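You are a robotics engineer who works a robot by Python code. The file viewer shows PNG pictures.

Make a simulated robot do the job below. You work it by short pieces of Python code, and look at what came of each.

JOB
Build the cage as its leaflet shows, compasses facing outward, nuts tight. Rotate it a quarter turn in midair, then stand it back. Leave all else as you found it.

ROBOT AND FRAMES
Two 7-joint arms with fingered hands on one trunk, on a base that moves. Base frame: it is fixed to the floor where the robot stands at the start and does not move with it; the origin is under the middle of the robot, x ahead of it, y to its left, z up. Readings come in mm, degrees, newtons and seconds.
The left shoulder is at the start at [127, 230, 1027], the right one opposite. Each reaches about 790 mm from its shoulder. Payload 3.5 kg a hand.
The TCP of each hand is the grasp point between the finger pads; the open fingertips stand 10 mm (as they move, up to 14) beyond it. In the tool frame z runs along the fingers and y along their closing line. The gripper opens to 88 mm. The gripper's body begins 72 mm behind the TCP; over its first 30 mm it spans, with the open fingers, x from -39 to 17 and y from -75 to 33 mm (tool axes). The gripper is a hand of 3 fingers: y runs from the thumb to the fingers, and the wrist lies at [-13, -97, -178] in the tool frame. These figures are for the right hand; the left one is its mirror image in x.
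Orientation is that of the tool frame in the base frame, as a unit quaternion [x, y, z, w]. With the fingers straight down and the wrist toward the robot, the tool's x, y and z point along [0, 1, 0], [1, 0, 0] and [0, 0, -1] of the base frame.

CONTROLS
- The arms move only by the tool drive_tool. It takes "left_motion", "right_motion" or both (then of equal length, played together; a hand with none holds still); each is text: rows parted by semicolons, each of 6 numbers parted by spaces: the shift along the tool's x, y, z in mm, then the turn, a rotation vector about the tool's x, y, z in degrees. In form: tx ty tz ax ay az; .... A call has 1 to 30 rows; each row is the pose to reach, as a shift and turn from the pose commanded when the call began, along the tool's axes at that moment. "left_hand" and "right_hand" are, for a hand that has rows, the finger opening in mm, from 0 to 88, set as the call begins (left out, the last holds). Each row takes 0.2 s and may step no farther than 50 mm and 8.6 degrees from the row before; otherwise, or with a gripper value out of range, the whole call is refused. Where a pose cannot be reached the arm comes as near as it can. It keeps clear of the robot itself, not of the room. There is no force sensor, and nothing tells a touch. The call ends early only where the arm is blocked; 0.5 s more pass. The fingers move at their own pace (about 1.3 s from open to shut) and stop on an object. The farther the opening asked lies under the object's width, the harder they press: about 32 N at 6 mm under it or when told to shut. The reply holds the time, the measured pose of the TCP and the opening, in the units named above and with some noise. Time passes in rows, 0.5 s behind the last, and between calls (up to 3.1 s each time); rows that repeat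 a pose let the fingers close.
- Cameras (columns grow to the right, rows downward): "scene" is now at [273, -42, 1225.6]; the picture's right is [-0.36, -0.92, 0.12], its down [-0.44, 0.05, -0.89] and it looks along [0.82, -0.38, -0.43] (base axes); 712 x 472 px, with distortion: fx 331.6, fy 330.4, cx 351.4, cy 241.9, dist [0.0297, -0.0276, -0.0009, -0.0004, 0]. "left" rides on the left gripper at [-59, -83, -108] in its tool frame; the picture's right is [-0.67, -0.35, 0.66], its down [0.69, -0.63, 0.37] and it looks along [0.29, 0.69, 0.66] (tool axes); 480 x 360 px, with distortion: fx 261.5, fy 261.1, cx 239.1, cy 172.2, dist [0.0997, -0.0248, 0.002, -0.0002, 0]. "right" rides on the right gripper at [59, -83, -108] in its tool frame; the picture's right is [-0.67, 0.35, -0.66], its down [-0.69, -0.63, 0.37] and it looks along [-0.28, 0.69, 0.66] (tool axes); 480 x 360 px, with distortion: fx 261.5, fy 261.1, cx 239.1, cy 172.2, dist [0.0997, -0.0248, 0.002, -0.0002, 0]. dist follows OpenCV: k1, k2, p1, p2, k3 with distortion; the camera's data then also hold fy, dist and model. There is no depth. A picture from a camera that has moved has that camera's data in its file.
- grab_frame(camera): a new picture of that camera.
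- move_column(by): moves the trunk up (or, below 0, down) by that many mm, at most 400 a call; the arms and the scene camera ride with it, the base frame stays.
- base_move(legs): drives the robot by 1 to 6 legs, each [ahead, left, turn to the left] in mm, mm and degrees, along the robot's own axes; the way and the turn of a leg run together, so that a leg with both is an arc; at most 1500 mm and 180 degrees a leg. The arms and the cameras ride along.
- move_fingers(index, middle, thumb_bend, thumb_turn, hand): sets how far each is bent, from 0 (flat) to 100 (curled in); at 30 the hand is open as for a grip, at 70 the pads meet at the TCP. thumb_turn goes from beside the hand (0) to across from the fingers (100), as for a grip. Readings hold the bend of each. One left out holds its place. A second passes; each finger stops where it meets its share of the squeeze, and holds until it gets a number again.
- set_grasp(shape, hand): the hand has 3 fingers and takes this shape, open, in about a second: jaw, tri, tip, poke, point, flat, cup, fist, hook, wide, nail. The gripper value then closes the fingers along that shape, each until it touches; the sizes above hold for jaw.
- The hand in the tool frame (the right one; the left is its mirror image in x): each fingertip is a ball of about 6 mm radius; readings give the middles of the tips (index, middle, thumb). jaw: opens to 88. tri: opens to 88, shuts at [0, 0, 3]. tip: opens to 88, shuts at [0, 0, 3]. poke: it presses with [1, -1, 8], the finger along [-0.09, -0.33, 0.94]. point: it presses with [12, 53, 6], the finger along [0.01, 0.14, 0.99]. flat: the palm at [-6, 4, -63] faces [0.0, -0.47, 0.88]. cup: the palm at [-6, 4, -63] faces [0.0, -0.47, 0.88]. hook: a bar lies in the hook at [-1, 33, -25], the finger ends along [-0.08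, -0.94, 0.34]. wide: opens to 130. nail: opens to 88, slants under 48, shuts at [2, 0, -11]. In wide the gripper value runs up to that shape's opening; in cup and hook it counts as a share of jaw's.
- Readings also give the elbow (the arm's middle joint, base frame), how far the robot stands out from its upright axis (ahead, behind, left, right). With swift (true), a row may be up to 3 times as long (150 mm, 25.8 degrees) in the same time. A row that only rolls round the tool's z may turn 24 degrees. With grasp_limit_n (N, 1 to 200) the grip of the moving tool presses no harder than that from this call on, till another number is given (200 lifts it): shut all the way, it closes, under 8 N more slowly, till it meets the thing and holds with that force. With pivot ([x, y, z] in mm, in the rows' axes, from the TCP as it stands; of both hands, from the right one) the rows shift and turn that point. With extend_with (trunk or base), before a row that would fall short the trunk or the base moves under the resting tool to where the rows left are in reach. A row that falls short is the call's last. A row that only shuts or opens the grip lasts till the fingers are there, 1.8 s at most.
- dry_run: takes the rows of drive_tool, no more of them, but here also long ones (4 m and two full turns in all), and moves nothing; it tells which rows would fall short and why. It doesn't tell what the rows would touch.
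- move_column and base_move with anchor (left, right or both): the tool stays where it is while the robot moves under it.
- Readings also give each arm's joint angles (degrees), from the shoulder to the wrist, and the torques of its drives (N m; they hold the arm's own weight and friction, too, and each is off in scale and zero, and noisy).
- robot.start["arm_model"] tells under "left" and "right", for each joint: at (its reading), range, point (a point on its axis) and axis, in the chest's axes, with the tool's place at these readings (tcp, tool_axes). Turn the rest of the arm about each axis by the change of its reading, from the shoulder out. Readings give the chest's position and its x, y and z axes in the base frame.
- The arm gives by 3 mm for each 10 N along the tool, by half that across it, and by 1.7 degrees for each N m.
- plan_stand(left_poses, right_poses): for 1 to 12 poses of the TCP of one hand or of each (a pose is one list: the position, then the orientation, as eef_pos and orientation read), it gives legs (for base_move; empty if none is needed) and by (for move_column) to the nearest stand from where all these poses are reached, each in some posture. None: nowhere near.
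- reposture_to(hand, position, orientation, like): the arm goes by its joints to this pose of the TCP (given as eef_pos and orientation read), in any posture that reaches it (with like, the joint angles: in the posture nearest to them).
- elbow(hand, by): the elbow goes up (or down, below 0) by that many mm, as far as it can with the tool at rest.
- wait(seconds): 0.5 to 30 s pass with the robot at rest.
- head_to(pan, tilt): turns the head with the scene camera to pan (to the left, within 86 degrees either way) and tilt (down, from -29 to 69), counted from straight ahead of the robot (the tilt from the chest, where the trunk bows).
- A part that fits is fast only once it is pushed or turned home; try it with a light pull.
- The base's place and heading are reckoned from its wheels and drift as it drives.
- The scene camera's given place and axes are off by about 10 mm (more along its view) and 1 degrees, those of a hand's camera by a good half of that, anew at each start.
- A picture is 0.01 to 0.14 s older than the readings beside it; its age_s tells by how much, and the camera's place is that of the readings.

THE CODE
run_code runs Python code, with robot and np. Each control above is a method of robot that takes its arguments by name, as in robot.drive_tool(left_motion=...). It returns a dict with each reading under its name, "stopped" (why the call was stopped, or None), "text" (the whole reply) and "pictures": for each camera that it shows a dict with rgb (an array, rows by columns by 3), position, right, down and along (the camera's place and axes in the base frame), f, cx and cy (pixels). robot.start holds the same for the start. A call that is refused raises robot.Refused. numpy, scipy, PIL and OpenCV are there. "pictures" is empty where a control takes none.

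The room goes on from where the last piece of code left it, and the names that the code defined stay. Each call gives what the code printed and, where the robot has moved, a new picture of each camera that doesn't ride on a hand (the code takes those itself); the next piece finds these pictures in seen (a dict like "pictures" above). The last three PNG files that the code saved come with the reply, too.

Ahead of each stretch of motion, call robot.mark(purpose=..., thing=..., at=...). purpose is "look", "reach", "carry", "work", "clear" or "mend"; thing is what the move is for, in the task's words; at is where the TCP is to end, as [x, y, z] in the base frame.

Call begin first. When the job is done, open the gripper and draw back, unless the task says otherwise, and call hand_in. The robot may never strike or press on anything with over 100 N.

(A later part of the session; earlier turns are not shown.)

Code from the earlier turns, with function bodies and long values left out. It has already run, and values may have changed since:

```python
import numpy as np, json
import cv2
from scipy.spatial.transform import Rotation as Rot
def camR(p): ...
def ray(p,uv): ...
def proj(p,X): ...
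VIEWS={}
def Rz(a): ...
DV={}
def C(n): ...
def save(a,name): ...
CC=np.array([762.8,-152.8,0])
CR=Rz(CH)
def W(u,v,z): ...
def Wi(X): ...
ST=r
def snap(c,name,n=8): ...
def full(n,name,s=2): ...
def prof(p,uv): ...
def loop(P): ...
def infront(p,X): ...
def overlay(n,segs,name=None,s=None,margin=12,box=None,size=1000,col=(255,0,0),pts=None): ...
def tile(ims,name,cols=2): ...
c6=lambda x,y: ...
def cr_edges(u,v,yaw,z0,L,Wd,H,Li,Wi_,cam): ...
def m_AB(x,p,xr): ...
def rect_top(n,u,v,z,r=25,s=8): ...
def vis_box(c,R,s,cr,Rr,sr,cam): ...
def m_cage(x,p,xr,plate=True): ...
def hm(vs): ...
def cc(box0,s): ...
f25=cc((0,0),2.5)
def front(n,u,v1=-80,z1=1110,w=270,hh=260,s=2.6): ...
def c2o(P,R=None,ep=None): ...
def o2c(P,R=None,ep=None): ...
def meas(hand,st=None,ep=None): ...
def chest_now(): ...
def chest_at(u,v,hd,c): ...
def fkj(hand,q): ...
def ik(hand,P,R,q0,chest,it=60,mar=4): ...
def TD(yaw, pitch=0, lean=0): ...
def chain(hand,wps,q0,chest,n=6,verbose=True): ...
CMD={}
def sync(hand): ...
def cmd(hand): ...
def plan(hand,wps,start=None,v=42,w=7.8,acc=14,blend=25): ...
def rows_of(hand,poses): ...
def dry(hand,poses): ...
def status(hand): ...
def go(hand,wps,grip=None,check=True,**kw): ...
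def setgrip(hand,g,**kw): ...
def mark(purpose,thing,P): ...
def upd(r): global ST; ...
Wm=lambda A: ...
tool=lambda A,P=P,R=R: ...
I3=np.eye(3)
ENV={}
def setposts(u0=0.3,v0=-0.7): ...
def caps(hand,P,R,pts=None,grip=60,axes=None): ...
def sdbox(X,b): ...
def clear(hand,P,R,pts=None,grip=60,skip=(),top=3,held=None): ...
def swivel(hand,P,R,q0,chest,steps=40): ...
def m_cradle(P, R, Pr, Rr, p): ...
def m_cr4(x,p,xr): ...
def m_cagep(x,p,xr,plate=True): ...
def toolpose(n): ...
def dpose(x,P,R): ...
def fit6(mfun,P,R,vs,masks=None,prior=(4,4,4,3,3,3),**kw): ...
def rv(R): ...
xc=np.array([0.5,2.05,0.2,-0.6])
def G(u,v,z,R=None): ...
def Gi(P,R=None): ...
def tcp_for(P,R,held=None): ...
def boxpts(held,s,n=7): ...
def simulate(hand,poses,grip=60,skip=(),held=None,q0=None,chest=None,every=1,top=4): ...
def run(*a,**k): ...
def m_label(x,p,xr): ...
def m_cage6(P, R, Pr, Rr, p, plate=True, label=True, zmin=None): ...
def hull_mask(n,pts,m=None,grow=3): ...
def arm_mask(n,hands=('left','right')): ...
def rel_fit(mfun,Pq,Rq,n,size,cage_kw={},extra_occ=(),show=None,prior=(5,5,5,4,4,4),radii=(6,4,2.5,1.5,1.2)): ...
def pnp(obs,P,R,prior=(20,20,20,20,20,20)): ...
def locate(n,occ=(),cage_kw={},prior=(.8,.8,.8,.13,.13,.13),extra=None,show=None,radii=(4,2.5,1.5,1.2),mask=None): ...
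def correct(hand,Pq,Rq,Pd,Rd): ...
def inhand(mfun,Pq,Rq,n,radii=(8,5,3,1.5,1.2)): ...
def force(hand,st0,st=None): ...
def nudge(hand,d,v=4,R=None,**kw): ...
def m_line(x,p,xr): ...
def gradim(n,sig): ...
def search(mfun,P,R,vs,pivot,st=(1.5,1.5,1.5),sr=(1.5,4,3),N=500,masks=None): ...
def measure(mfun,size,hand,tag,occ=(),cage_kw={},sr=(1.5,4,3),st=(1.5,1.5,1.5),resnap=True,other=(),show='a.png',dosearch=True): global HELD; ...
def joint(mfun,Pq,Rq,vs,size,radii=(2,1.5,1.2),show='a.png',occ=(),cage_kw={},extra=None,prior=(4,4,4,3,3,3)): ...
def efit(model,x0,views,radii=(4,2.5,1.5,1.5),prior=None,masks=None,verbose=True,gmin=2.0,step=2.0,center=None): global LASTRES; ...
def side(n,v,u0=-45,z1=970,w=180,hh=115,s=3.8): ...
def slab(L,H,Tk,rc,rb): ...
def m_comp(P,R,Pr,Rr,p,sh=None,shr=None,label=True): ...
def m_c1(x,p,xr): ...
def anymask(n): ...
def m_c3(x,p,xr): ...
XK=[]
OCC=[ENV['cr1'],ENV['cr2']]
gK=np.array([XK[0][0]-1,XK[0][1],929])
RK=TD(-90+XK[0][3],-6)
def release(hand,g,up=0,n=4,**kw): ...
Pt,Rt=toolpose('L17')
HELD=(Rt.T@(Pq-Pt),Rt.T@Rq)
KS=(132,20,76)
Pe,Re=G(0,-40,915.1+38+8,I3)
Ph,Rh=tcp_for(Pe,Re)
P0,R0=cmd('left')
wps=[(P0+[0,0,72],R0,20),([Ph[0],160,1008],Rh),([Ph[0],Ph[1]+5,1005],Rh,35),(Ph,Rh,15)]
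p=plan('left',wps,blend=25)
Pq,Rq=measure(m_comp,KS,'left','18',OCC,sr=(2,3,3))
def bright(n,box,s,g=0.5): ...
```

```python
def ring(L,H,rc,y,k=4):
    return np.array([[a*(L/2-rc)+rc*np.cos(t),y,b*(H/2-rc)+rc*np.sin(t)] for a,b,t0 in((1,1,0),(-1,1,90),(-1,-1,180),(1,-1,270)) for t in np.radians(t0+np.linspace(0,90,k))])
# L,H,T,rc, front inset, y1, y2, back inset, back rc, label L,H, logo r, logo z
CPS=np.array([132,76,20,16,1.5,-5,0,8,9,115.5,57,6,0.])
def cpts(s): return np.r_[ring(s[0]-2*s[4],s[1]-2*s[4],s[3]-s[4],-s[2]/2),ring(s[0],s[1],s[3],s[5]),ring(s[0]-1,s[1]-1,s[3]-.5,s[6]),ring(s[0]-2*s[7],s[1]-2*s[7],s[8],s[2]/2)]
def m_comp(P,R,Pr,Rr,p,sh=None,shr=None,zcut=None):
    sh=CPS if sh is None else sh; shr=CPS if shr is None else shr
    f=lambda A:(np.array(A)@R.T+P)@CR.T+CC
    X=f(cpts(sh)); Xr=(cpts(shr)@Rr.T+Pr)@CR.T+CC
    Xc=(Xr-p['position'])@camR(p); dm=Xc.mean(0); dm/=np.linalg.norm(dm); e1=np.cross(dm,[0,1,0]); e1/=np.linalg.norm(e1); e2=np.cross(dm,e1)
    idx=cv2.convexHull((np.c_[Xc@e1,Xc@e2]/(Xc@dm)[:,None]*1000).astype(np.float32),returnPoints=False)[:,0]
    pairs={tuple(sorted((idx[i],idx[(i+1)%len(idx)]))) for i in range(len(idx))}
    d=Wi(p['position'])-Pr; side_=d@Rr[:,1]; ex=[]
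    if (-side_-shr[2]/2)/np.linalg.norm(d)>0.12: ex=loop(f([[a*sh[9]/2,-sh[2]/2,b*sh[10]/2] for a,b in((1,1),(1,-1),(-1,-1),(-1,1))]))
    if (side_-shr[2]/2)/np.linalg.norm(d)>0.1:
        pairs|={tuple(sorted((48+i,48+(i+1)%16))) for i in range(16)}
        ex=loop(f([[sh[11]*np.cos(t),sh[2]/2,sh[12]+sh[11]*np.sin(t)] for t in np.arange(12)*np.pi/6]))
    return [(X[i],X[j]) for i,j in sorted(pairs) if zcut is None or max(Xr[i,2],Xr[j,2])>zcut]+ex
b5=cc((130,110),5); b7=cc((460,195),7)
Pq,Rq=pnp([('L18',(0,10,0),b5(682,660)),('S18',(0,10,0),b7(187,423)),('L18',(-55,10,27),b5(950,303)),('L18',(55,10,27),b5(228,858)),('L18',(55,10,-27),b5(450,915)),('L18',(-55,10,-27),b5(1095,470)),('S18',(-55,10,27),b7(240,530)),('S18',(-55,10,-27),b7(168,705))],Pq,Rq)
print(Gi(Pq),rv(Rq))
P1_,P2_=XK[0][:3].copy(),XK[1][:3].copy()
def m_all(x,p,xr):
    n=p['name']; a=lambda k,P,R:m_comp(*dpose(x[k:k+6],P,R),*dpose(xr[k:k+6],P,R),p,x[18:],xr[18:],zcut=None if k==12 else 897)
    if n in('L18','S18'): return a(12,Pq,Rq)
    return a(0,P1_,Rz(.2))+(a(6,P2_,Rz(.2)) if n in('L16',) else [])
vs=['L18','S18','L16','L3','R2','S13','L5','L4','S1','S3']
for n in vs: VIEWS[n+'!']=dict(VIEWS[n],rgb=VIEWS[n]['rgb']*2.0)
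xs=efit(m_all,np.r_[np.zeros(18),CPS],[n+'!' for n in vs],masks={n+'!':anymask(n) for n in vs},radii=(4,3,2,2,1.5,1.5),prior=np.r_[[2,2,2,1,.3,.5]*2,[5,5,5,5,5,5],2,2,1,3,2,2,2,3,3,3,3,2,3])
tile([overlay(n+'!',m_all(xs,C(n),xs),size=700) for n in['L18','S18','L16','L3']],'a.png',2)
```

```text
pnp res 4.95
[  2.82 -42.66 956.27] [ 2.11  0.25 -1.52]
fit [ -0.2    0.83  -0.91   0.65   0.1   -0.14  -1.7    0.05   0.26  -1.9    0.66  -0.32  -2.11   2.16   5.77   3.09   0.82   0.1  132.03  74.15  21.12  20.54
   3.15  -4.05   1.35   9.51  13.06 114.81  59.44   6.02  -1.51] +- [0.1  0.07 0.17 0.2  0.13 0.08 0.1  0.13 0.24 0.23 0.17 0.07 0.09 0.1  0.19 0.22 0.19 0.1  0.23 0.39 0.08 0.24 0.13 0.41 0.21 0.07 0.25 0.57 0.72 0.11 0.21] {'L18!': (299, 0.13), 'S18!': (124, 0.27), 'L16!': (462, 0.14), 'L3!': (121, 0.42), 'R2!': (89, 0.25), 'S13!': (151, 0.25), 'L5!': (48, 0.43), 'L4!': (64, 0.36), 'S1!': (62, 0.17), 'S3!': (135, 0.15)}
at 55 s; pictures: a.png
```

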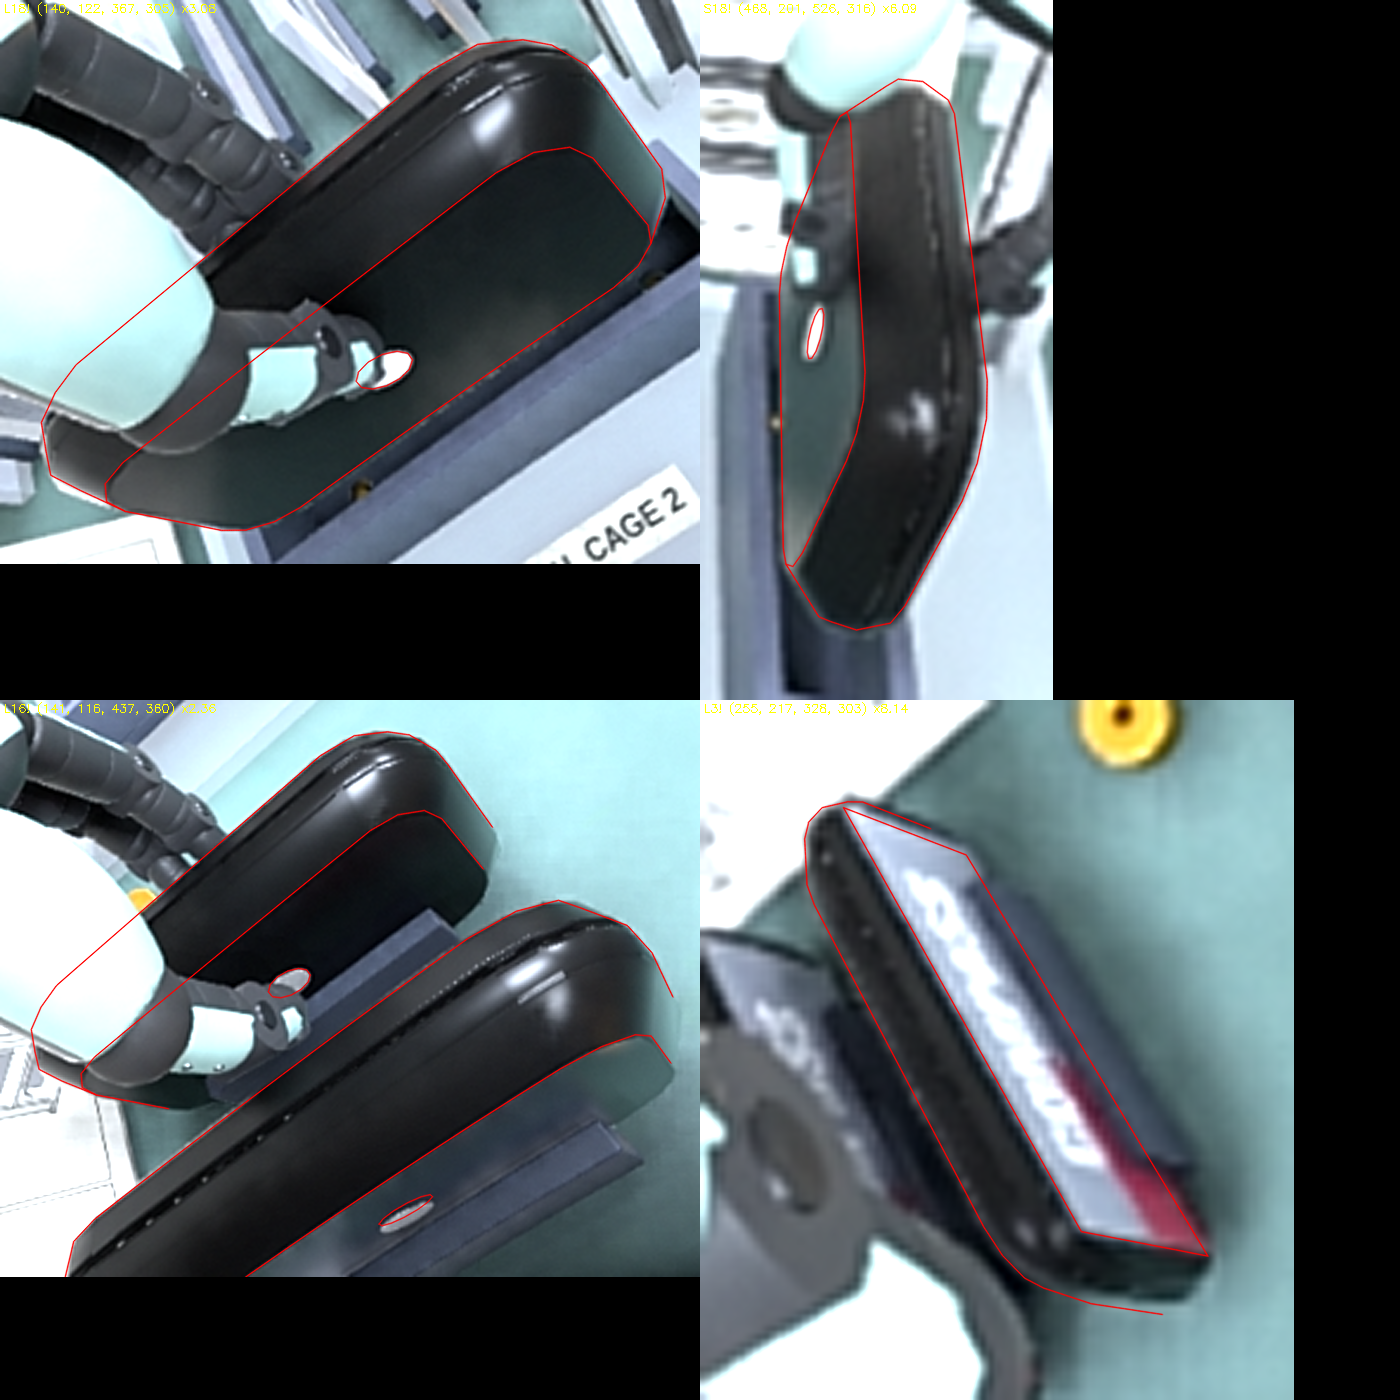

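```python
CPS=xs[18:].copy(); KS=(132,21,75)
Pq,Rq=dpose(xs[12:18],Pq,Rq)
for n in list(VIEWS):
    if n.endswith('!'): VIEWS.pop(n)
def cr_extra(keys):
    def f(p):
        out=[]
        for k in keys: out+=m_cradle(*ENV[k][:2],*ENV[k][:2],p)
        return out
    return f
def measure(mfun,size,hand,tag,occ=(),cage_kw={},sr=(1.5,4,3),st=(1.5,1.5,1.5),resnap=True,other=(),show='a.png',dosearch=True,gain=1,extra=None,start=None):
    global HELD
    n=hand[0].upper()+tag; s='S'+tag; vs=[n,s]+[o[0].upper()+tag for o in other]
    if resnap:
        snap(hand,n); snap('scene',s)
        for o in other: snap(o,o[0].upper()+tag)
    for v in vs:
        DV[v]=np.zeros(6); g=VIEWS[v].get('gain',1)
        if g!=gain: VIEWS[v]=dict(VIEWS[v],rgb=VIEWS[v]['rgb']*gain/g,gain=gain)
    Pt,Rt=toolpose(n); Pq,Rq=(Pt+Rt@HELD[0],Rt@HELD[1]) if start is None else start
    if dosearch: Pq,Rq=search(mfun,Pq,Rq,vs,Pt,st=st,sr=sr)
    Pq,Rq=joint(mfun,Pq,Rq,vs,size,occ=occ,cage_kw=cage_kw,show=show,radii=(2,1.5,1.2),extra=extra)
    Pt,Rt=toolpose(n); H=(Rt.T@(Pq-Pt),Rt.T@Rq); print('in hand',H[0],'turned',rv(H[1]@HELD[1].T)); HELD=H
    return Pq,Rq
Pq,Rq=measure(m_comp,KS,'left','18',OCC,resnap=False,dosearch=False,gain=1.8,start=(Pq,Rq),show=None)
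P1,R1=correct('left',Pq,Rq,*G(0,-40,915.1+37.3+2,I3))
go('left',[(P1,R1)],w=3,v=10)
Pq,Rq=measure(m_comp,KS,'left','19',OCC,gain=1.8,sr=(1.5,1.5,2),st=(1,1,1))
```

```text
part in cage [  0.73 -40.43 961.99] [ 5.18  1.09 -1.64] | res {'L18': (291, 0.15), 'S18': (124, 0.26), 'L18#': (711, 0.33), 'S18#': (1267, 0.17)} | dv [[-0.4, 0.1, -0.0, 0.0, 0.0, -0.1], [-0.2, 0.2, 0.3, 0.0, -0.0, -0.0]]
in hand [ 3.97 -2.28 22.75] turned [ 0.41 -2.66  2.45]
dry left 3 every row is in reach
t=55.7 left at [ -1.21 -39.23 976.7 ] meas-cmd [0.06 0.06 0.93] [ 0.3  -0.14 -0.18] grip 11.7 q [ 97.  30. -62.  65. 134. -83. -10.] elbow [-162.  279. 1109.]
search [-0.37  0.52 -0.42  0.64 -0.23  1.44] 0.909
part in cage [  0.4  -38.61 954.84] [ 0.23 -0.64  0.27] | res {'L19': (293, 0.21), 'S19': (121, 0.32), 'L19#': (687, 0.33), 'S19#': (1260, 0.17)} | dv [[0.6, -0.2, 0.6, 0.1, 0.1, -0.1], [-0.2, 0.3, 0.2, 0.0, -0.0, -0.0]]
in hand [ 3.98 -2.87 22.04] turned [-0.18  0.58 -0.54]
at 56 s; pictures: scene, a.png
```

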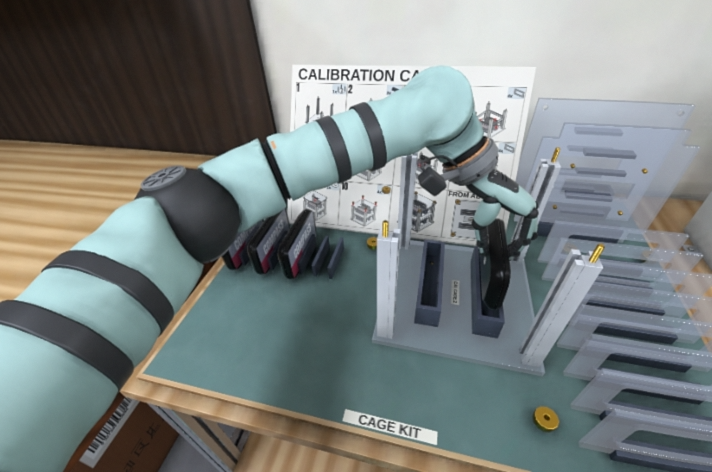

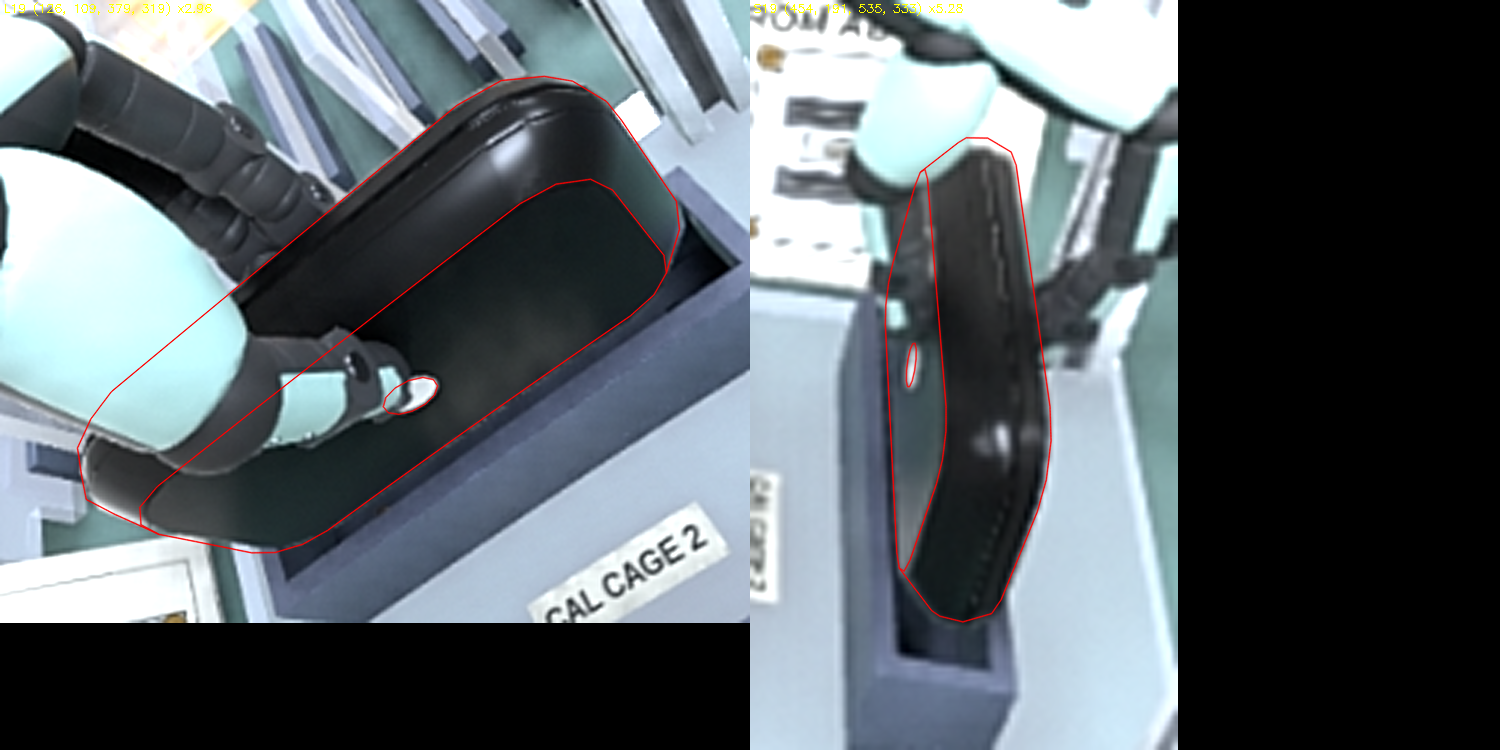

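```python
def insert(hand,P1,R1,stages,lim=3.0,v=8,first=None):
    """go to P1,R1 and down by the stages; stop if the arm is held back"""
    st0=ST; e0=(meas(hand)[0]-cmd(hand)[0])[2]
    for i,d in enumerate(stages):
        wps=([(P1,R1,5,2)] if i==0 and first is None else [])+[(P1-[0,0,d],R1,v)]
        go(hand,wps,check=False,w=2.5,quiet=True); e=meas(hand)[0]-cmd(hand)[0]
        print(f'  down {d}: give',e,'F',force(hand,st0))
        if e[2]-e0>lim and i<len(stages)-1: print('  held back'); return False
    return True
P1,R1=correct('left',Pq,Rq,*G(0,-40,953.5,I3))
mark('work','compass 1',P1-[0,0,36])
insert('left',P1,R1,[12,35.5])
Pq,Rq=measure(m_comp,KS,'left','20',OCC,gain=1.8,sr=(1.5,1.5,2),st=(1,1,1))
```

```text
down 12: give [ 0.49  0.21 -0.56] F [-0.84 -1.25  0.72]
  down 35.5: give [ 1.13 -1.18  6.84] F [ -2.28  -1.23 -12.27]
search [ 0.22 -1.06  0.94 -1.39  0.63 -0.43] 0.873
part in cage [  0.21 -42.4  924.96] [-2.77  0.55 -0.24] | res {'L20': (257, 0.17), 'S20': (104, 0.24), 'L20#': (642, 0.32), 'S20#': (1209, 0.18)} | dv [[-0.3, 0.2, -0.5, -0.0, 0.1, -0.1], [-0.1, 0.2, 0.4, 0.0, -0.0, -0.0]]
in hand [ 3.7  -1.49 21.  ] turned [-2.4  -0.96  0.9 ]
at 58 s; pictures: scene, a.png
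```

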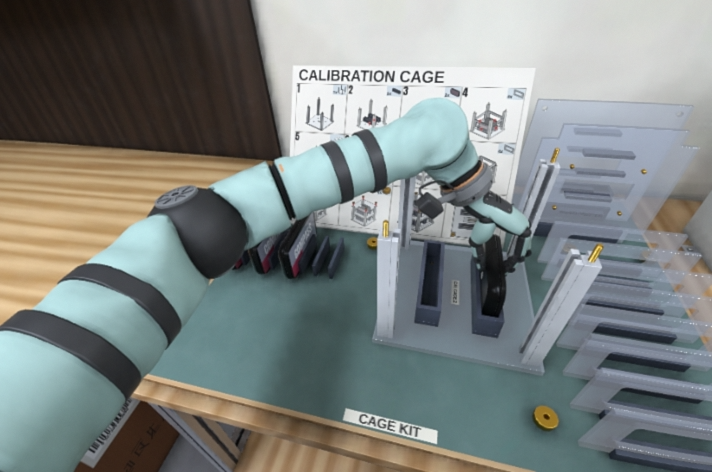

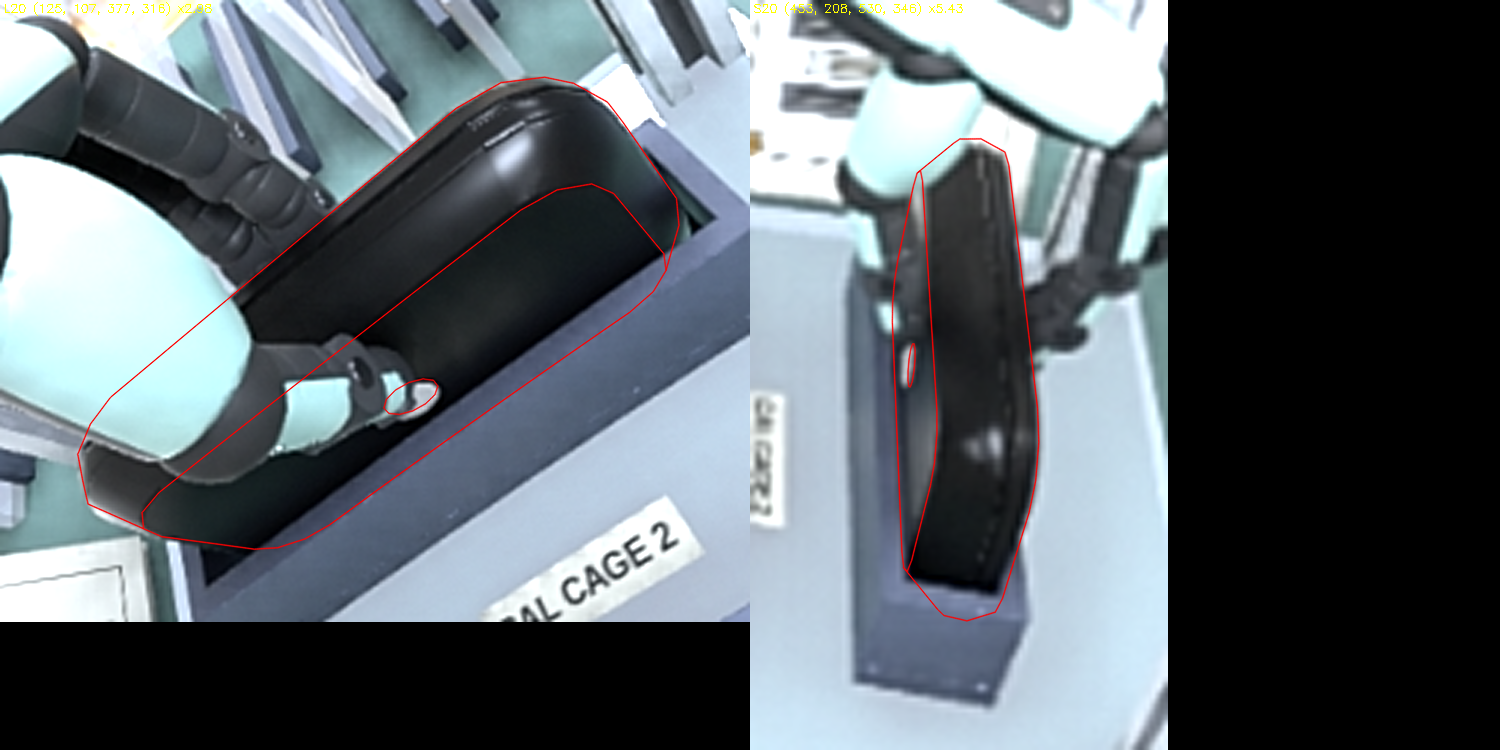

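```python
def zat(n,uv,u,v):
    p=C(n); zs=np.arange(870,920,.1); e=[np.linalg.norm(proj(p,W(*G(u,v,z)))[0]-uv) for z in zs]; i=np.argmin(e); return round(zs[i],1),round(e[i],1)
print('pin',zat('L18',b5(635,853),50,-40.4),zat('L18',b5(1105,515),-50,-40.4))
c=G(0,-40.4,0); segs=[(W(*(c+[-67,-11.1,z])),W(*(c+[67,-11.1,z]))) for z in(881,883,885,887,889)]
save(overlay('L18',[],box=(215,195,385,315),s=7,pts=np.array([W(*(c+[u,-11.1,z])) for z in(881,885,889) for u in(-20,10)])),'b.png')
mz=lambda P,R,Pr,Rr,p:m_comp(P,R,Pr,Rr,p,zcut=922)
for n in('L20','S20'): DV[n]=np.zeros(6)
Pq,Rq=joint(mz,*G(0,-40.3,923.5,I3),['L20','S20'],KS,occ=OCC,radii=(3,2,1.5,1.2))
Pt,Rt=toolpose('L5'); p=C('L5'); 
o,d=ray(p,f25(905,420)); o=Wi(o); d=CR.T@d; Pb,Rb=np.array([-145.34,266.9,886.41]),Rz(-18.31); ol,dl=Rb.T@(o-Pb),Rb.T@d; print('seam height',(ol+dl*(17-ol[1])/dl[1])+[0,0,19])
```

```text
pin (np.float64(886.8), np.float64(1.2)) (np.float64(888.8), np.float64(0.4))
part in cage [  0.25 -41.51 923.49] [-0.1   0.49 -0.09] | res {'L20': (211, 0.22), 'S20': (66, 0.15), 'L20#': (640, 0.32), 'S20#': (1209, 0.18)} | dv [[-0.3, 0.2, -0.5, -0.0, 0.0, -0.1], [-0.1, 0.2, 0.4, 0.0, -0.0, -0.0]]
seam height [-54.3   17.     3.68]
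at 58 s; pictures: b.png, a.png
```

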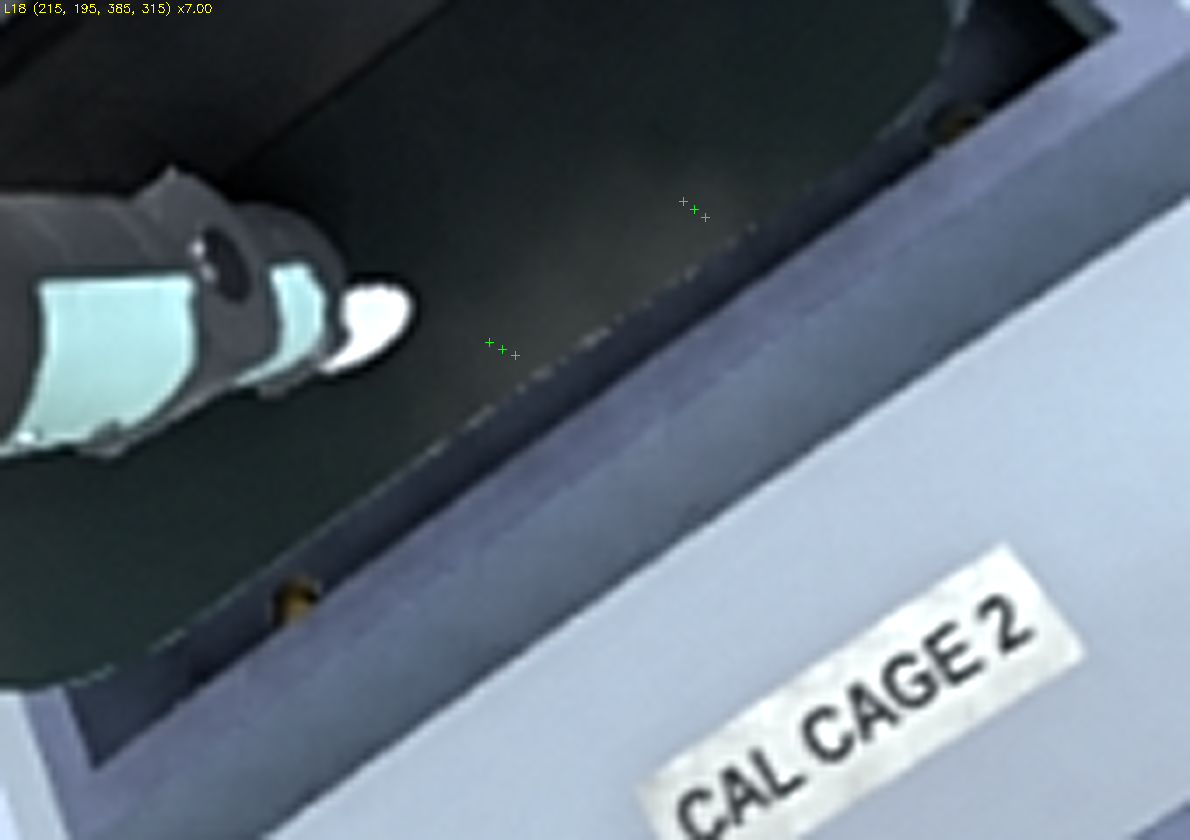

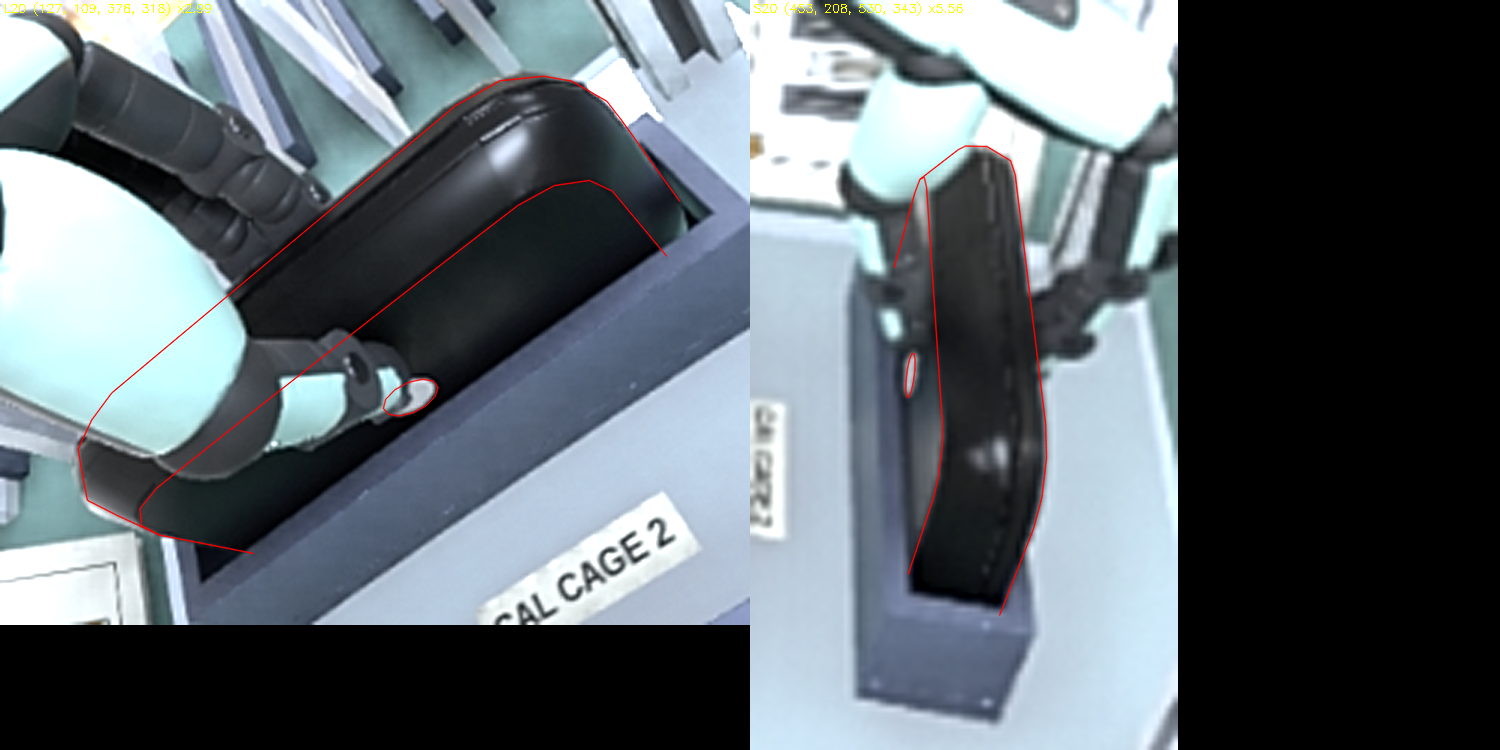

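```python
ZK=923.4; ENV['k1']=(G(0,-40.6,ZK),Rz(xc[2]),np.array([132,21,77])); OCC=[ENV['cr1'],ENV['cr2'],ENV['k1']]
for i in(1,2,3): ENV[f'comp{i+1}']=(np.array([34,221.8+55*i,905.5]),Rz(.2),np.array([132,21,77]))
gK=np.array([34,386.8-1.5,924]); RK=TD(90.2,-6); P0,R0=cmd('left'); P0=P0+[0,0,6]
wps=[(P0+[0,0,60],R0),([0,90,1030],TD(-60)),([10,230,1030],TD(15)),(gK+[0,-10,75],RK),(gK+[0,0,40],RK),(gK,RK,15)]
p=plan('left',wps,blend=40,start=(P0,R0)); q1=simulate('left',p,36,skip=('table','base','k1'),top=8); dry('left',p)
# and the way back with the compass
Hh=(RK.T@(ENV['comp4'][0]-gK),RK.T@Rz(.2))
Ph,Rh=tcp_for(*G(0,40,915.1+38.5+6,Rz(180)),Hh); sv=ENV.pop('comp4')
wps2=[(gK+[0,0,95],RK,20),([0,300,1030],TD(20)),([Ph[0],190,1020],Rh),([Ph[0],Ph[1]+5,1000],Rh,35),(Ph,Rh,15)]
p2=plan('left',wps2,blend=30,start=(gK,RK)); simulate('left',p2,20,skip=('table','base'),held=boxpts(Hh,KS),q0=q1,top=8); dry('left',p+p2); ENV['comp4']=sv
```

```text
sim 30 rows, ik err 0.0 q [ 110.   64. -108.   85.  113. -108.  169.] elbow [-231.  426. 1193.] [(5, 'thumb1', 'comp3', 29), (6, 'mid1', 'comp4', 27), (28, 'cam', 'postFL', 0), (33, 'cam', 'studFL', 0), (33, 'thumb1', 'cr1', 0), (41, 'mid0', 'postBL', 8), (41, 'mid1', 'desk', 29), (44, 'wrist', 'studBL', 0)]
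dry left 30 every row is in reach
sim 35 rows, ik err 0.0 q [ 98.  42. -70.  70. 145. -83. -19.] elbow [-176.  338. 1130.] [(7, 'held', 'cr2', 34), (16, 'thumb1', 'comp3', 0), (17, 'held', 'postBL', 30), (17, 'held', 'postFL', 30), (20, 'held', 'comp3', 7), (21, 'held', 'comp2', 10), (35, 'cam', 'postFL', 34), (37, 'cam', 'studFL', 34)]
dry left 30 every row is in reach
at 58 s; pictures: scene
```

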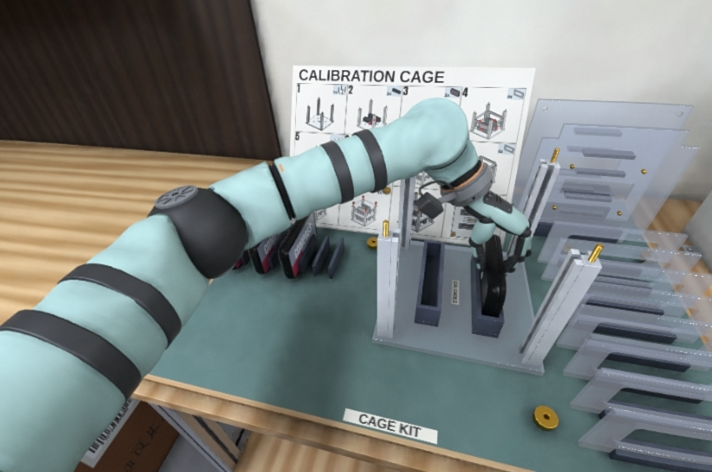

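```python
mark('clear','compass 1',cmd('left')[0]+[0,0,60])
release('left',38,up=6,n=3)
gK=np.array([34,386.8+1.5,924]); P0,R0=cmd('left')
p=plan('left',[(P0+[0,0,60],R0),([0,90,1030],TD(-60)),([10,230,1030],TD(15)),(gK+[0,-10,75],RK),(gK+[0,0,40],RK),(gK,RK,15)],blend=40)
mark('reach','compass 2',gK); run(left=p,lg=36 if False else None)
snap('left','L21');snap('scene','S21')
for n in('L21','S21'): VIEWS[n]['rgb']*=1.5
mzr=lambda P,R,Pr,Rr,p:m_comp(P,R,Pr,Rr,p,zcut=897)
Pq,Rq=fit6(mzr,*ENV['comp4'][:2],['L21','S21'],{n:arm_mask(n) for n in['L21','S21']},radii=(4,2.5,1.5),prior=(2,2,1,.5,.5,.5))
Pt,Rt=toolpose('L21'); print(Rt.T@(Pq-Pt),ST['left_fingertips'])
tile([overlay('L21',m_comp(Pq,Rq,Pq,Rq,C('L21')),size=750,box=(0,0,480,360)),overlay('S21',m_comp(Pq,Rq,Pq,Rq,C('S21')),size=750,margin=50)],'a.png')
```

```text
t=59.5 left at [ -0.84 -41.18 946.6 ] meas-cmd [ 0.59 -0.61  1.64] [-0.02 -0.19  0.12] grip 31.0 q [ 94.  28. -62.  65. 132. -81. -12.] elbow [-164.  279. 1091.]
t=66.6 left at [ 33.95 385.89 925.1 ] meas-cmd [-0.05 -2.41  1.1 ] [-0.02 -0.2  -0.31] grip 36.6 q [ 111.   65. -109.   87.  113. -108.  170.] elbow [-233.  428. 1199.]
fit [ 1.45 -1.15  1.77  1.62  0.01  0.5 ] +- [0.04 0.12 0.18 0.18 0.14 0.13] {'L21': (293, 0.29), 'S21': (85, 0.48)}
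[ 0.37 -2.53 18.05] [[-5.5, 25.2, 3.5], [9.5, 25.1, 2.8], [-0.5, -25.8, 3.2]]
at 67 s; pictures: scene, a.png
```

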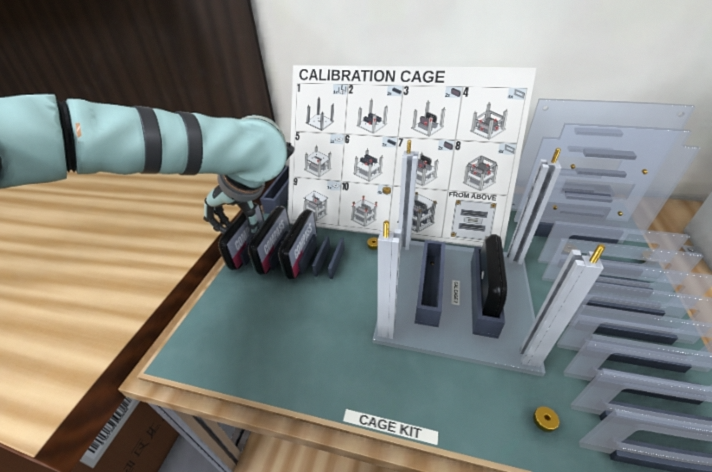

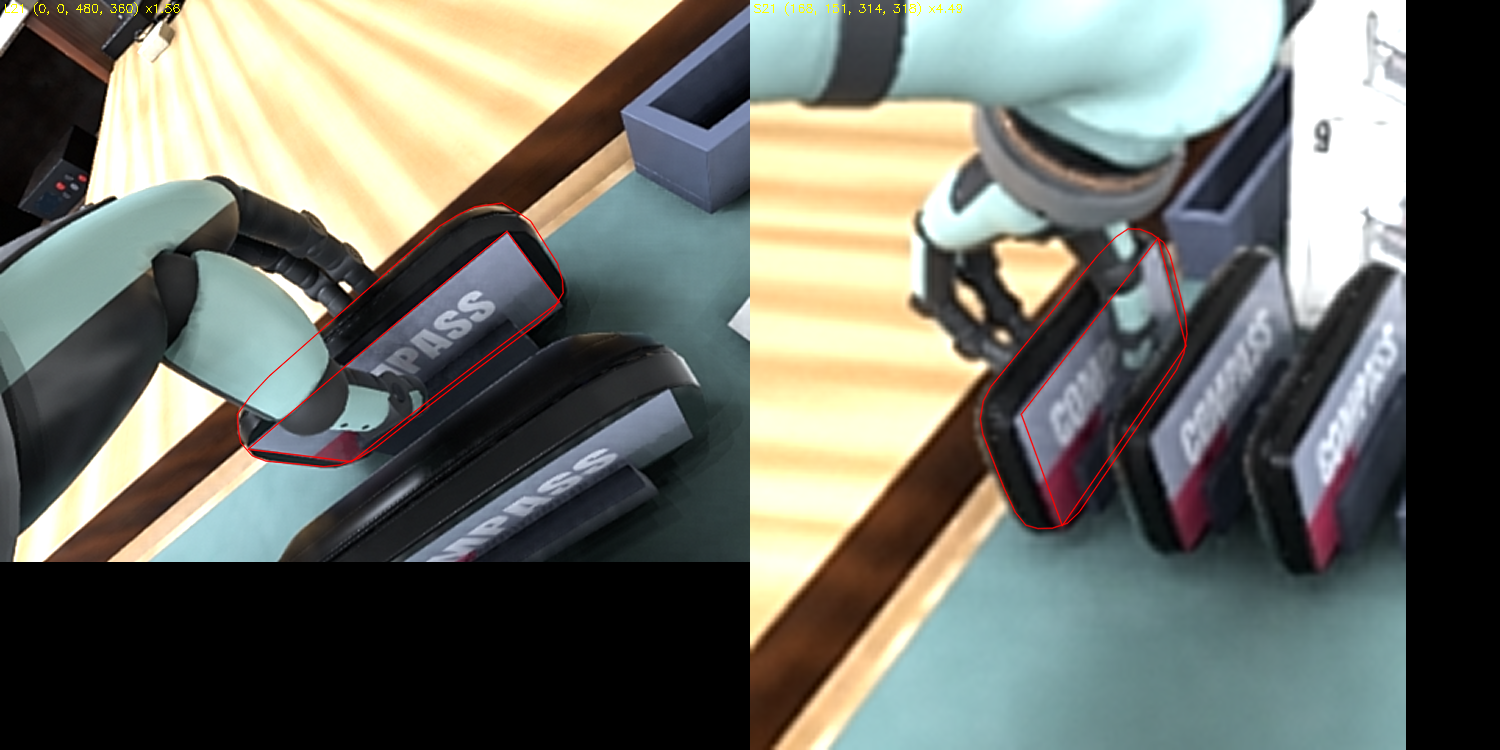

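```python
setgrip('left',0,grasp_limit_n=25); print(ST['left_fingertips'],ST['left_bend'])
HELD=(Rt.T@(Pq-Pt),Rt.T@ENV['comp4'][1]); ENV.pop('comp4')
Ph,Rh=tcp_for(*G(0,40,915.1+38.5+5,Rz(180))); P0,R0=cmd('left')
p=plan('left',[(P0+[0,0,95],R0,20),([0,300,1030],TD(20)),([Ph[0],190,1020],Rh),([Ph[0],Ph[1]+5,1000],Rh,35),(Ph,Rh,15)],blend=30)
simulate('left',p,20,skip=('table','base'),held=boxpts(HELD,KS),top=6); assert dry('left',p)
mark('carry','compass 2',Ph); run(left=p); print(ST['left_fingertips'],ST['left_bend'])
Pq,Rq=measure(m_comp,KS,'left','22',OCC,sr=(4,3,3),gain=1.6)
```

```text
t=67.9 left at [ 34.   386.29 925.3 ] meas-cmd [ 0.   -2.01  1.3 ] [-0.02 -0.2  -0.31] grip 12.4 q [ 111.   65. -109.   87.  113. -108.  170.] elbow [-233.  428. 1199.]
[[-5.7, 10.8, 4.8], [9.7, 10.9, 3.8], [0.4, -17.5, 2.6]] [64.0, 64.0, 61.0, 100.0]
sim 36 rows, ik err 0.0 q [ 99.  41. -71.  70. 145. -82. -19.] elbow [-174.  335. 1131.] [(6, 'held', 'cr2', 35), (17, 'held', 'postBL', 31), (17, 'held', 'postFL', 31), (19, 'thumb1', 'comp3', 0), (20, 'held', 'comp3', 7), (22, 'held', 'comp2', 10)]
dry left 30 left hand would fall short: row 25, 26, 27, 28, 29, 30 (row 25: joint 3, 5, 7 at its end (1 is at the shoulder); short by 13.0 mm and 171.0 degrees; another posture of the arm reaches the last pose; with extend_with the robot looks for a place from which the rows are in reach)
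Traceback (most recent call last):
  File "code58", line 6, in <module>
    simulate('left',p,20,skip=('table','base'),held=boxpts(HELD,KS),top=6); assert dry('left',p)
                                                                                   ~~~^^^^^^^^^^
AssertionError
at 68 s; pictures: scene
```

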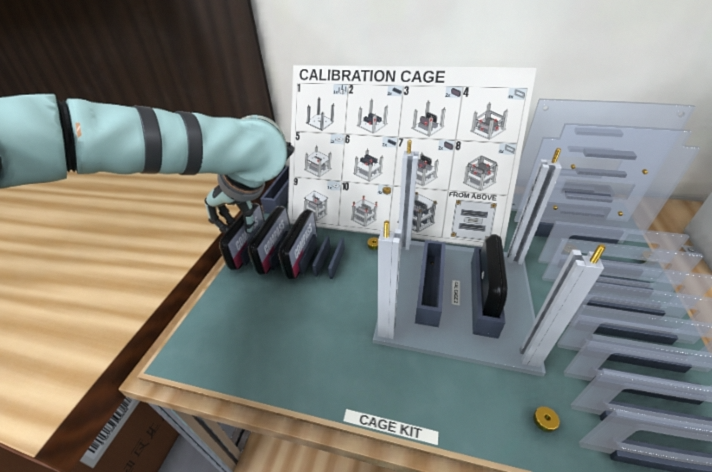

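```python
def rows_of(hand,poses):
    P0,R0=CMD[hand]; out=[]; prev=np.zeros(3)
    for P,R in poses:
        Po,Ro=c2o(P,R); w=np.degrees(Rot.from_matrix(R0.T@Ro).as_rotvec()); n=np.linalg.norm(w)
        if n>1e-6:
            w2=w*(n-360)/n
            if np.linalg.norm(w2-prev)<np.linalg.norm(w-prev): w=w2
        prev=w; out.append(' '.join('%.3f'%x for x in np.r_[R0.T@(Po-P0),w]))
    return '; '.join(out)
assert dry('left',p)
mark('carry','compass 2',Ph); run(left=p); print(ST['left_fingertips'],ST['left_bend'])
Pq,Rq=measure(m_comp,KS,'left','22',OCC,sr=(4,3,3),gain=1.6)
```

```text
dry left 30 every row is in reach
t=77.1 left at [  3.58  38.45 976.7 ] meas-cmd [ 1.65 -1.13  0.7 ] [-0.02  0.18  0.06] grip 10.0 q [ 98.  42. -70.  71. 145. -82. -18.] elbow [-172.  339. 1133.]
[[-5.7, 10.8, 4.8], [8.9, 12.0, 3.1], [-0.6, -16.4, 3.4]] [64.0, 65.0, 61.0, 100.0]
search [-0.19  2.21 -3.11  1.65 -1.4  -0.25] 0.906
part in cage [  1.06  40.88 957.28] [  0.19  -2.6  179.71] | res {'L22': (229, 0.08), 'S22': (70, 0.22), 'L22#': (876, 0.32), 'S22#': (1329, 0.17)} | dv [[0.6, 1.0, 0.1, -0.0, -0.0, -0.0], [-0.3, 0.2, 0.3, 0.0, 0.0, 0.0]]
in hand [ 0.43 -4.56 20.43] turned [1.87 0.08 0.22]
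at 77 s; pictures: scene, a.png
```

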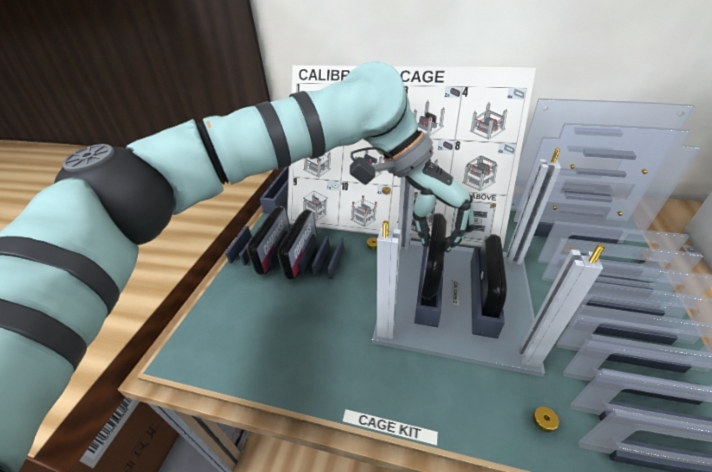

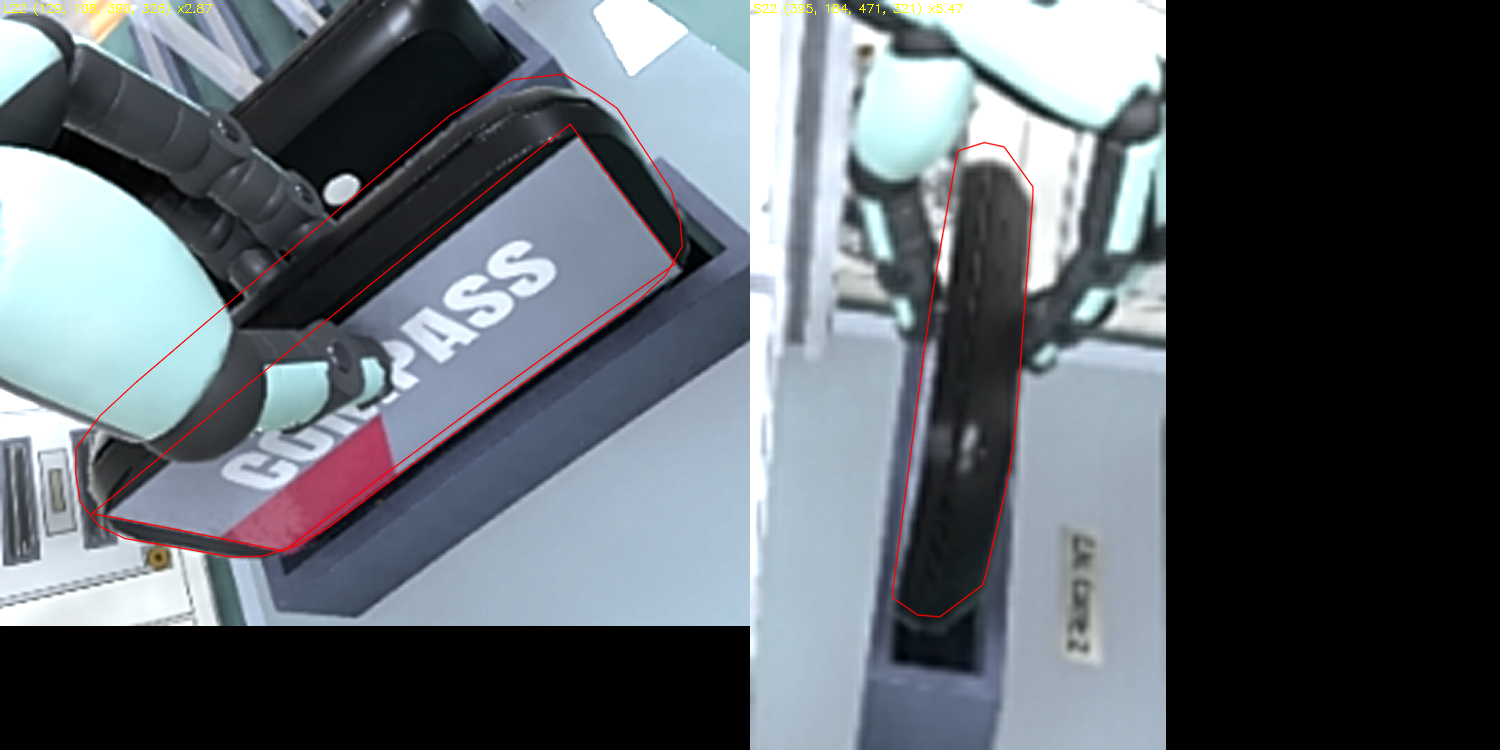

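```python
o_=cc((129,98),2.87)
Pq,Rq=pnp([('L22',(57.4,-10.5,29.7),o_(580,137)),('L22',(57.4,-10.5,-29.7),o_(683,270)),('L22',(-57.4,-10.5,29.7),o_(108,517)),('L22',(-57.4,-10.5,-29.7),o_(285,549))],Pq,Rq)
print(Gi(Pq),rv(Rq@Rz(180)))
Pq,Rq=measure(m_comp,KS,'left','22',OCC,resnap=False,start=(Pq,Rq),dosearch=False,gain=1.6); print(rv(Gi(Pq,Rq)[1]@Rz(180)))
```

```text
pnp res 1.7
[ -2.63  37.93 957.29] [-0.38  0.95 -1.5 ]
part in cage [ -2.13  38.3  958.32] [  0.27  -0.4  178.35] | res {'L22': (147, 0.21), 'S22': (52, 0.32), 'L22#': (876, 0.32), 'S22#': (1328, 0.17)} | dv [[0.6, 1.1, 0.1, 0.0, -0.0, -0.1], [-0.3, 0.2, 0.4, 0.0, 0.0, 0.0]]
in hand [-2.89 -1.94 19.79] turned [-1.22 -0.07  1.51]
[ 0.26  0.17 -1.65]
at 77 s; pictures: a.png
```

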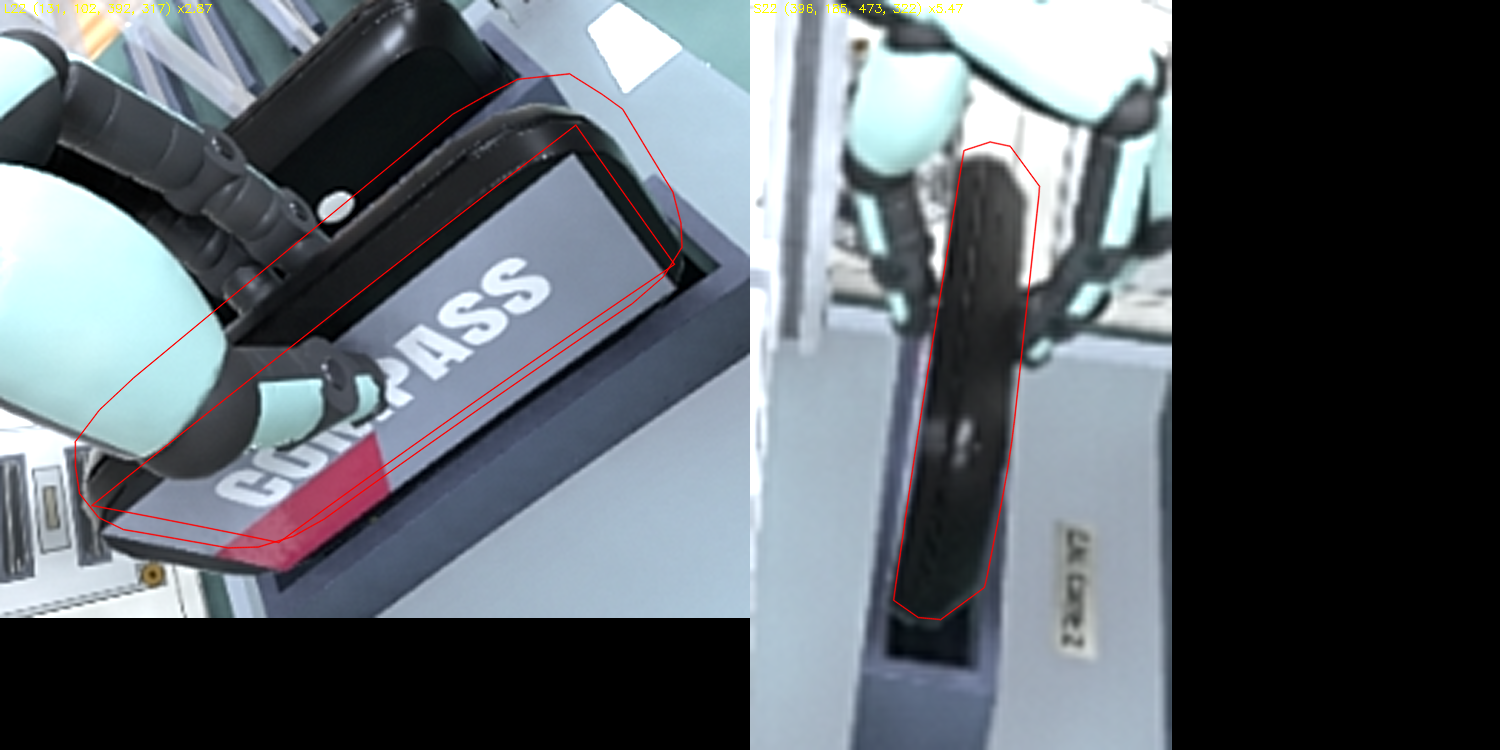

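```python
o_=cc((131,102),2.87)
Pq,Rq=pnp([('L22',(57.4,-10.5,29.7),o_(575,156)),('L22',(57.4,-10.5,-29.7),o_(677,289)),('L22',(-57.4,-10.5,29.7),o_(102,535)),('L22',(-57.4,-10.5,-29.7),o_(281,570))],Pq,Rq)
print(Gi(Pq),rv(Rq@Rz(180)))
Pq,Rq=measure(m_comp,KS,'left','22',OCC,resnap=False,start=(Pq,Rq),dosearch=False,gain=1.6); print(rv(Gi(Pq,Rq)[1]@Rz(180)))
```

```text
pnp res 1.24
[  1.11  41.7  953.88] [ 1.25 -0.09 -0.4 ]
part in cage [  1.07  41.1  953.58] [  0.15  -3.28 179.55] | res {'L22': (354, 0.18), 'S22': (77, 0.33), 'L22#': (886, 0.31), 'S22#': (1331, 0.17)} | dv [[0.6, 1.0, 0.1, -0.0, -0.0, -0.0], [-0.3, 0.2, 0.3, 0.0, 0.0, 0.0]]
in hand [ 0.84 -4.81 24.13] turned [ 1.67  0.1  -1.41]
[ 2.09  0.1  -0.42]
at 77 s; pictures: a.png
```

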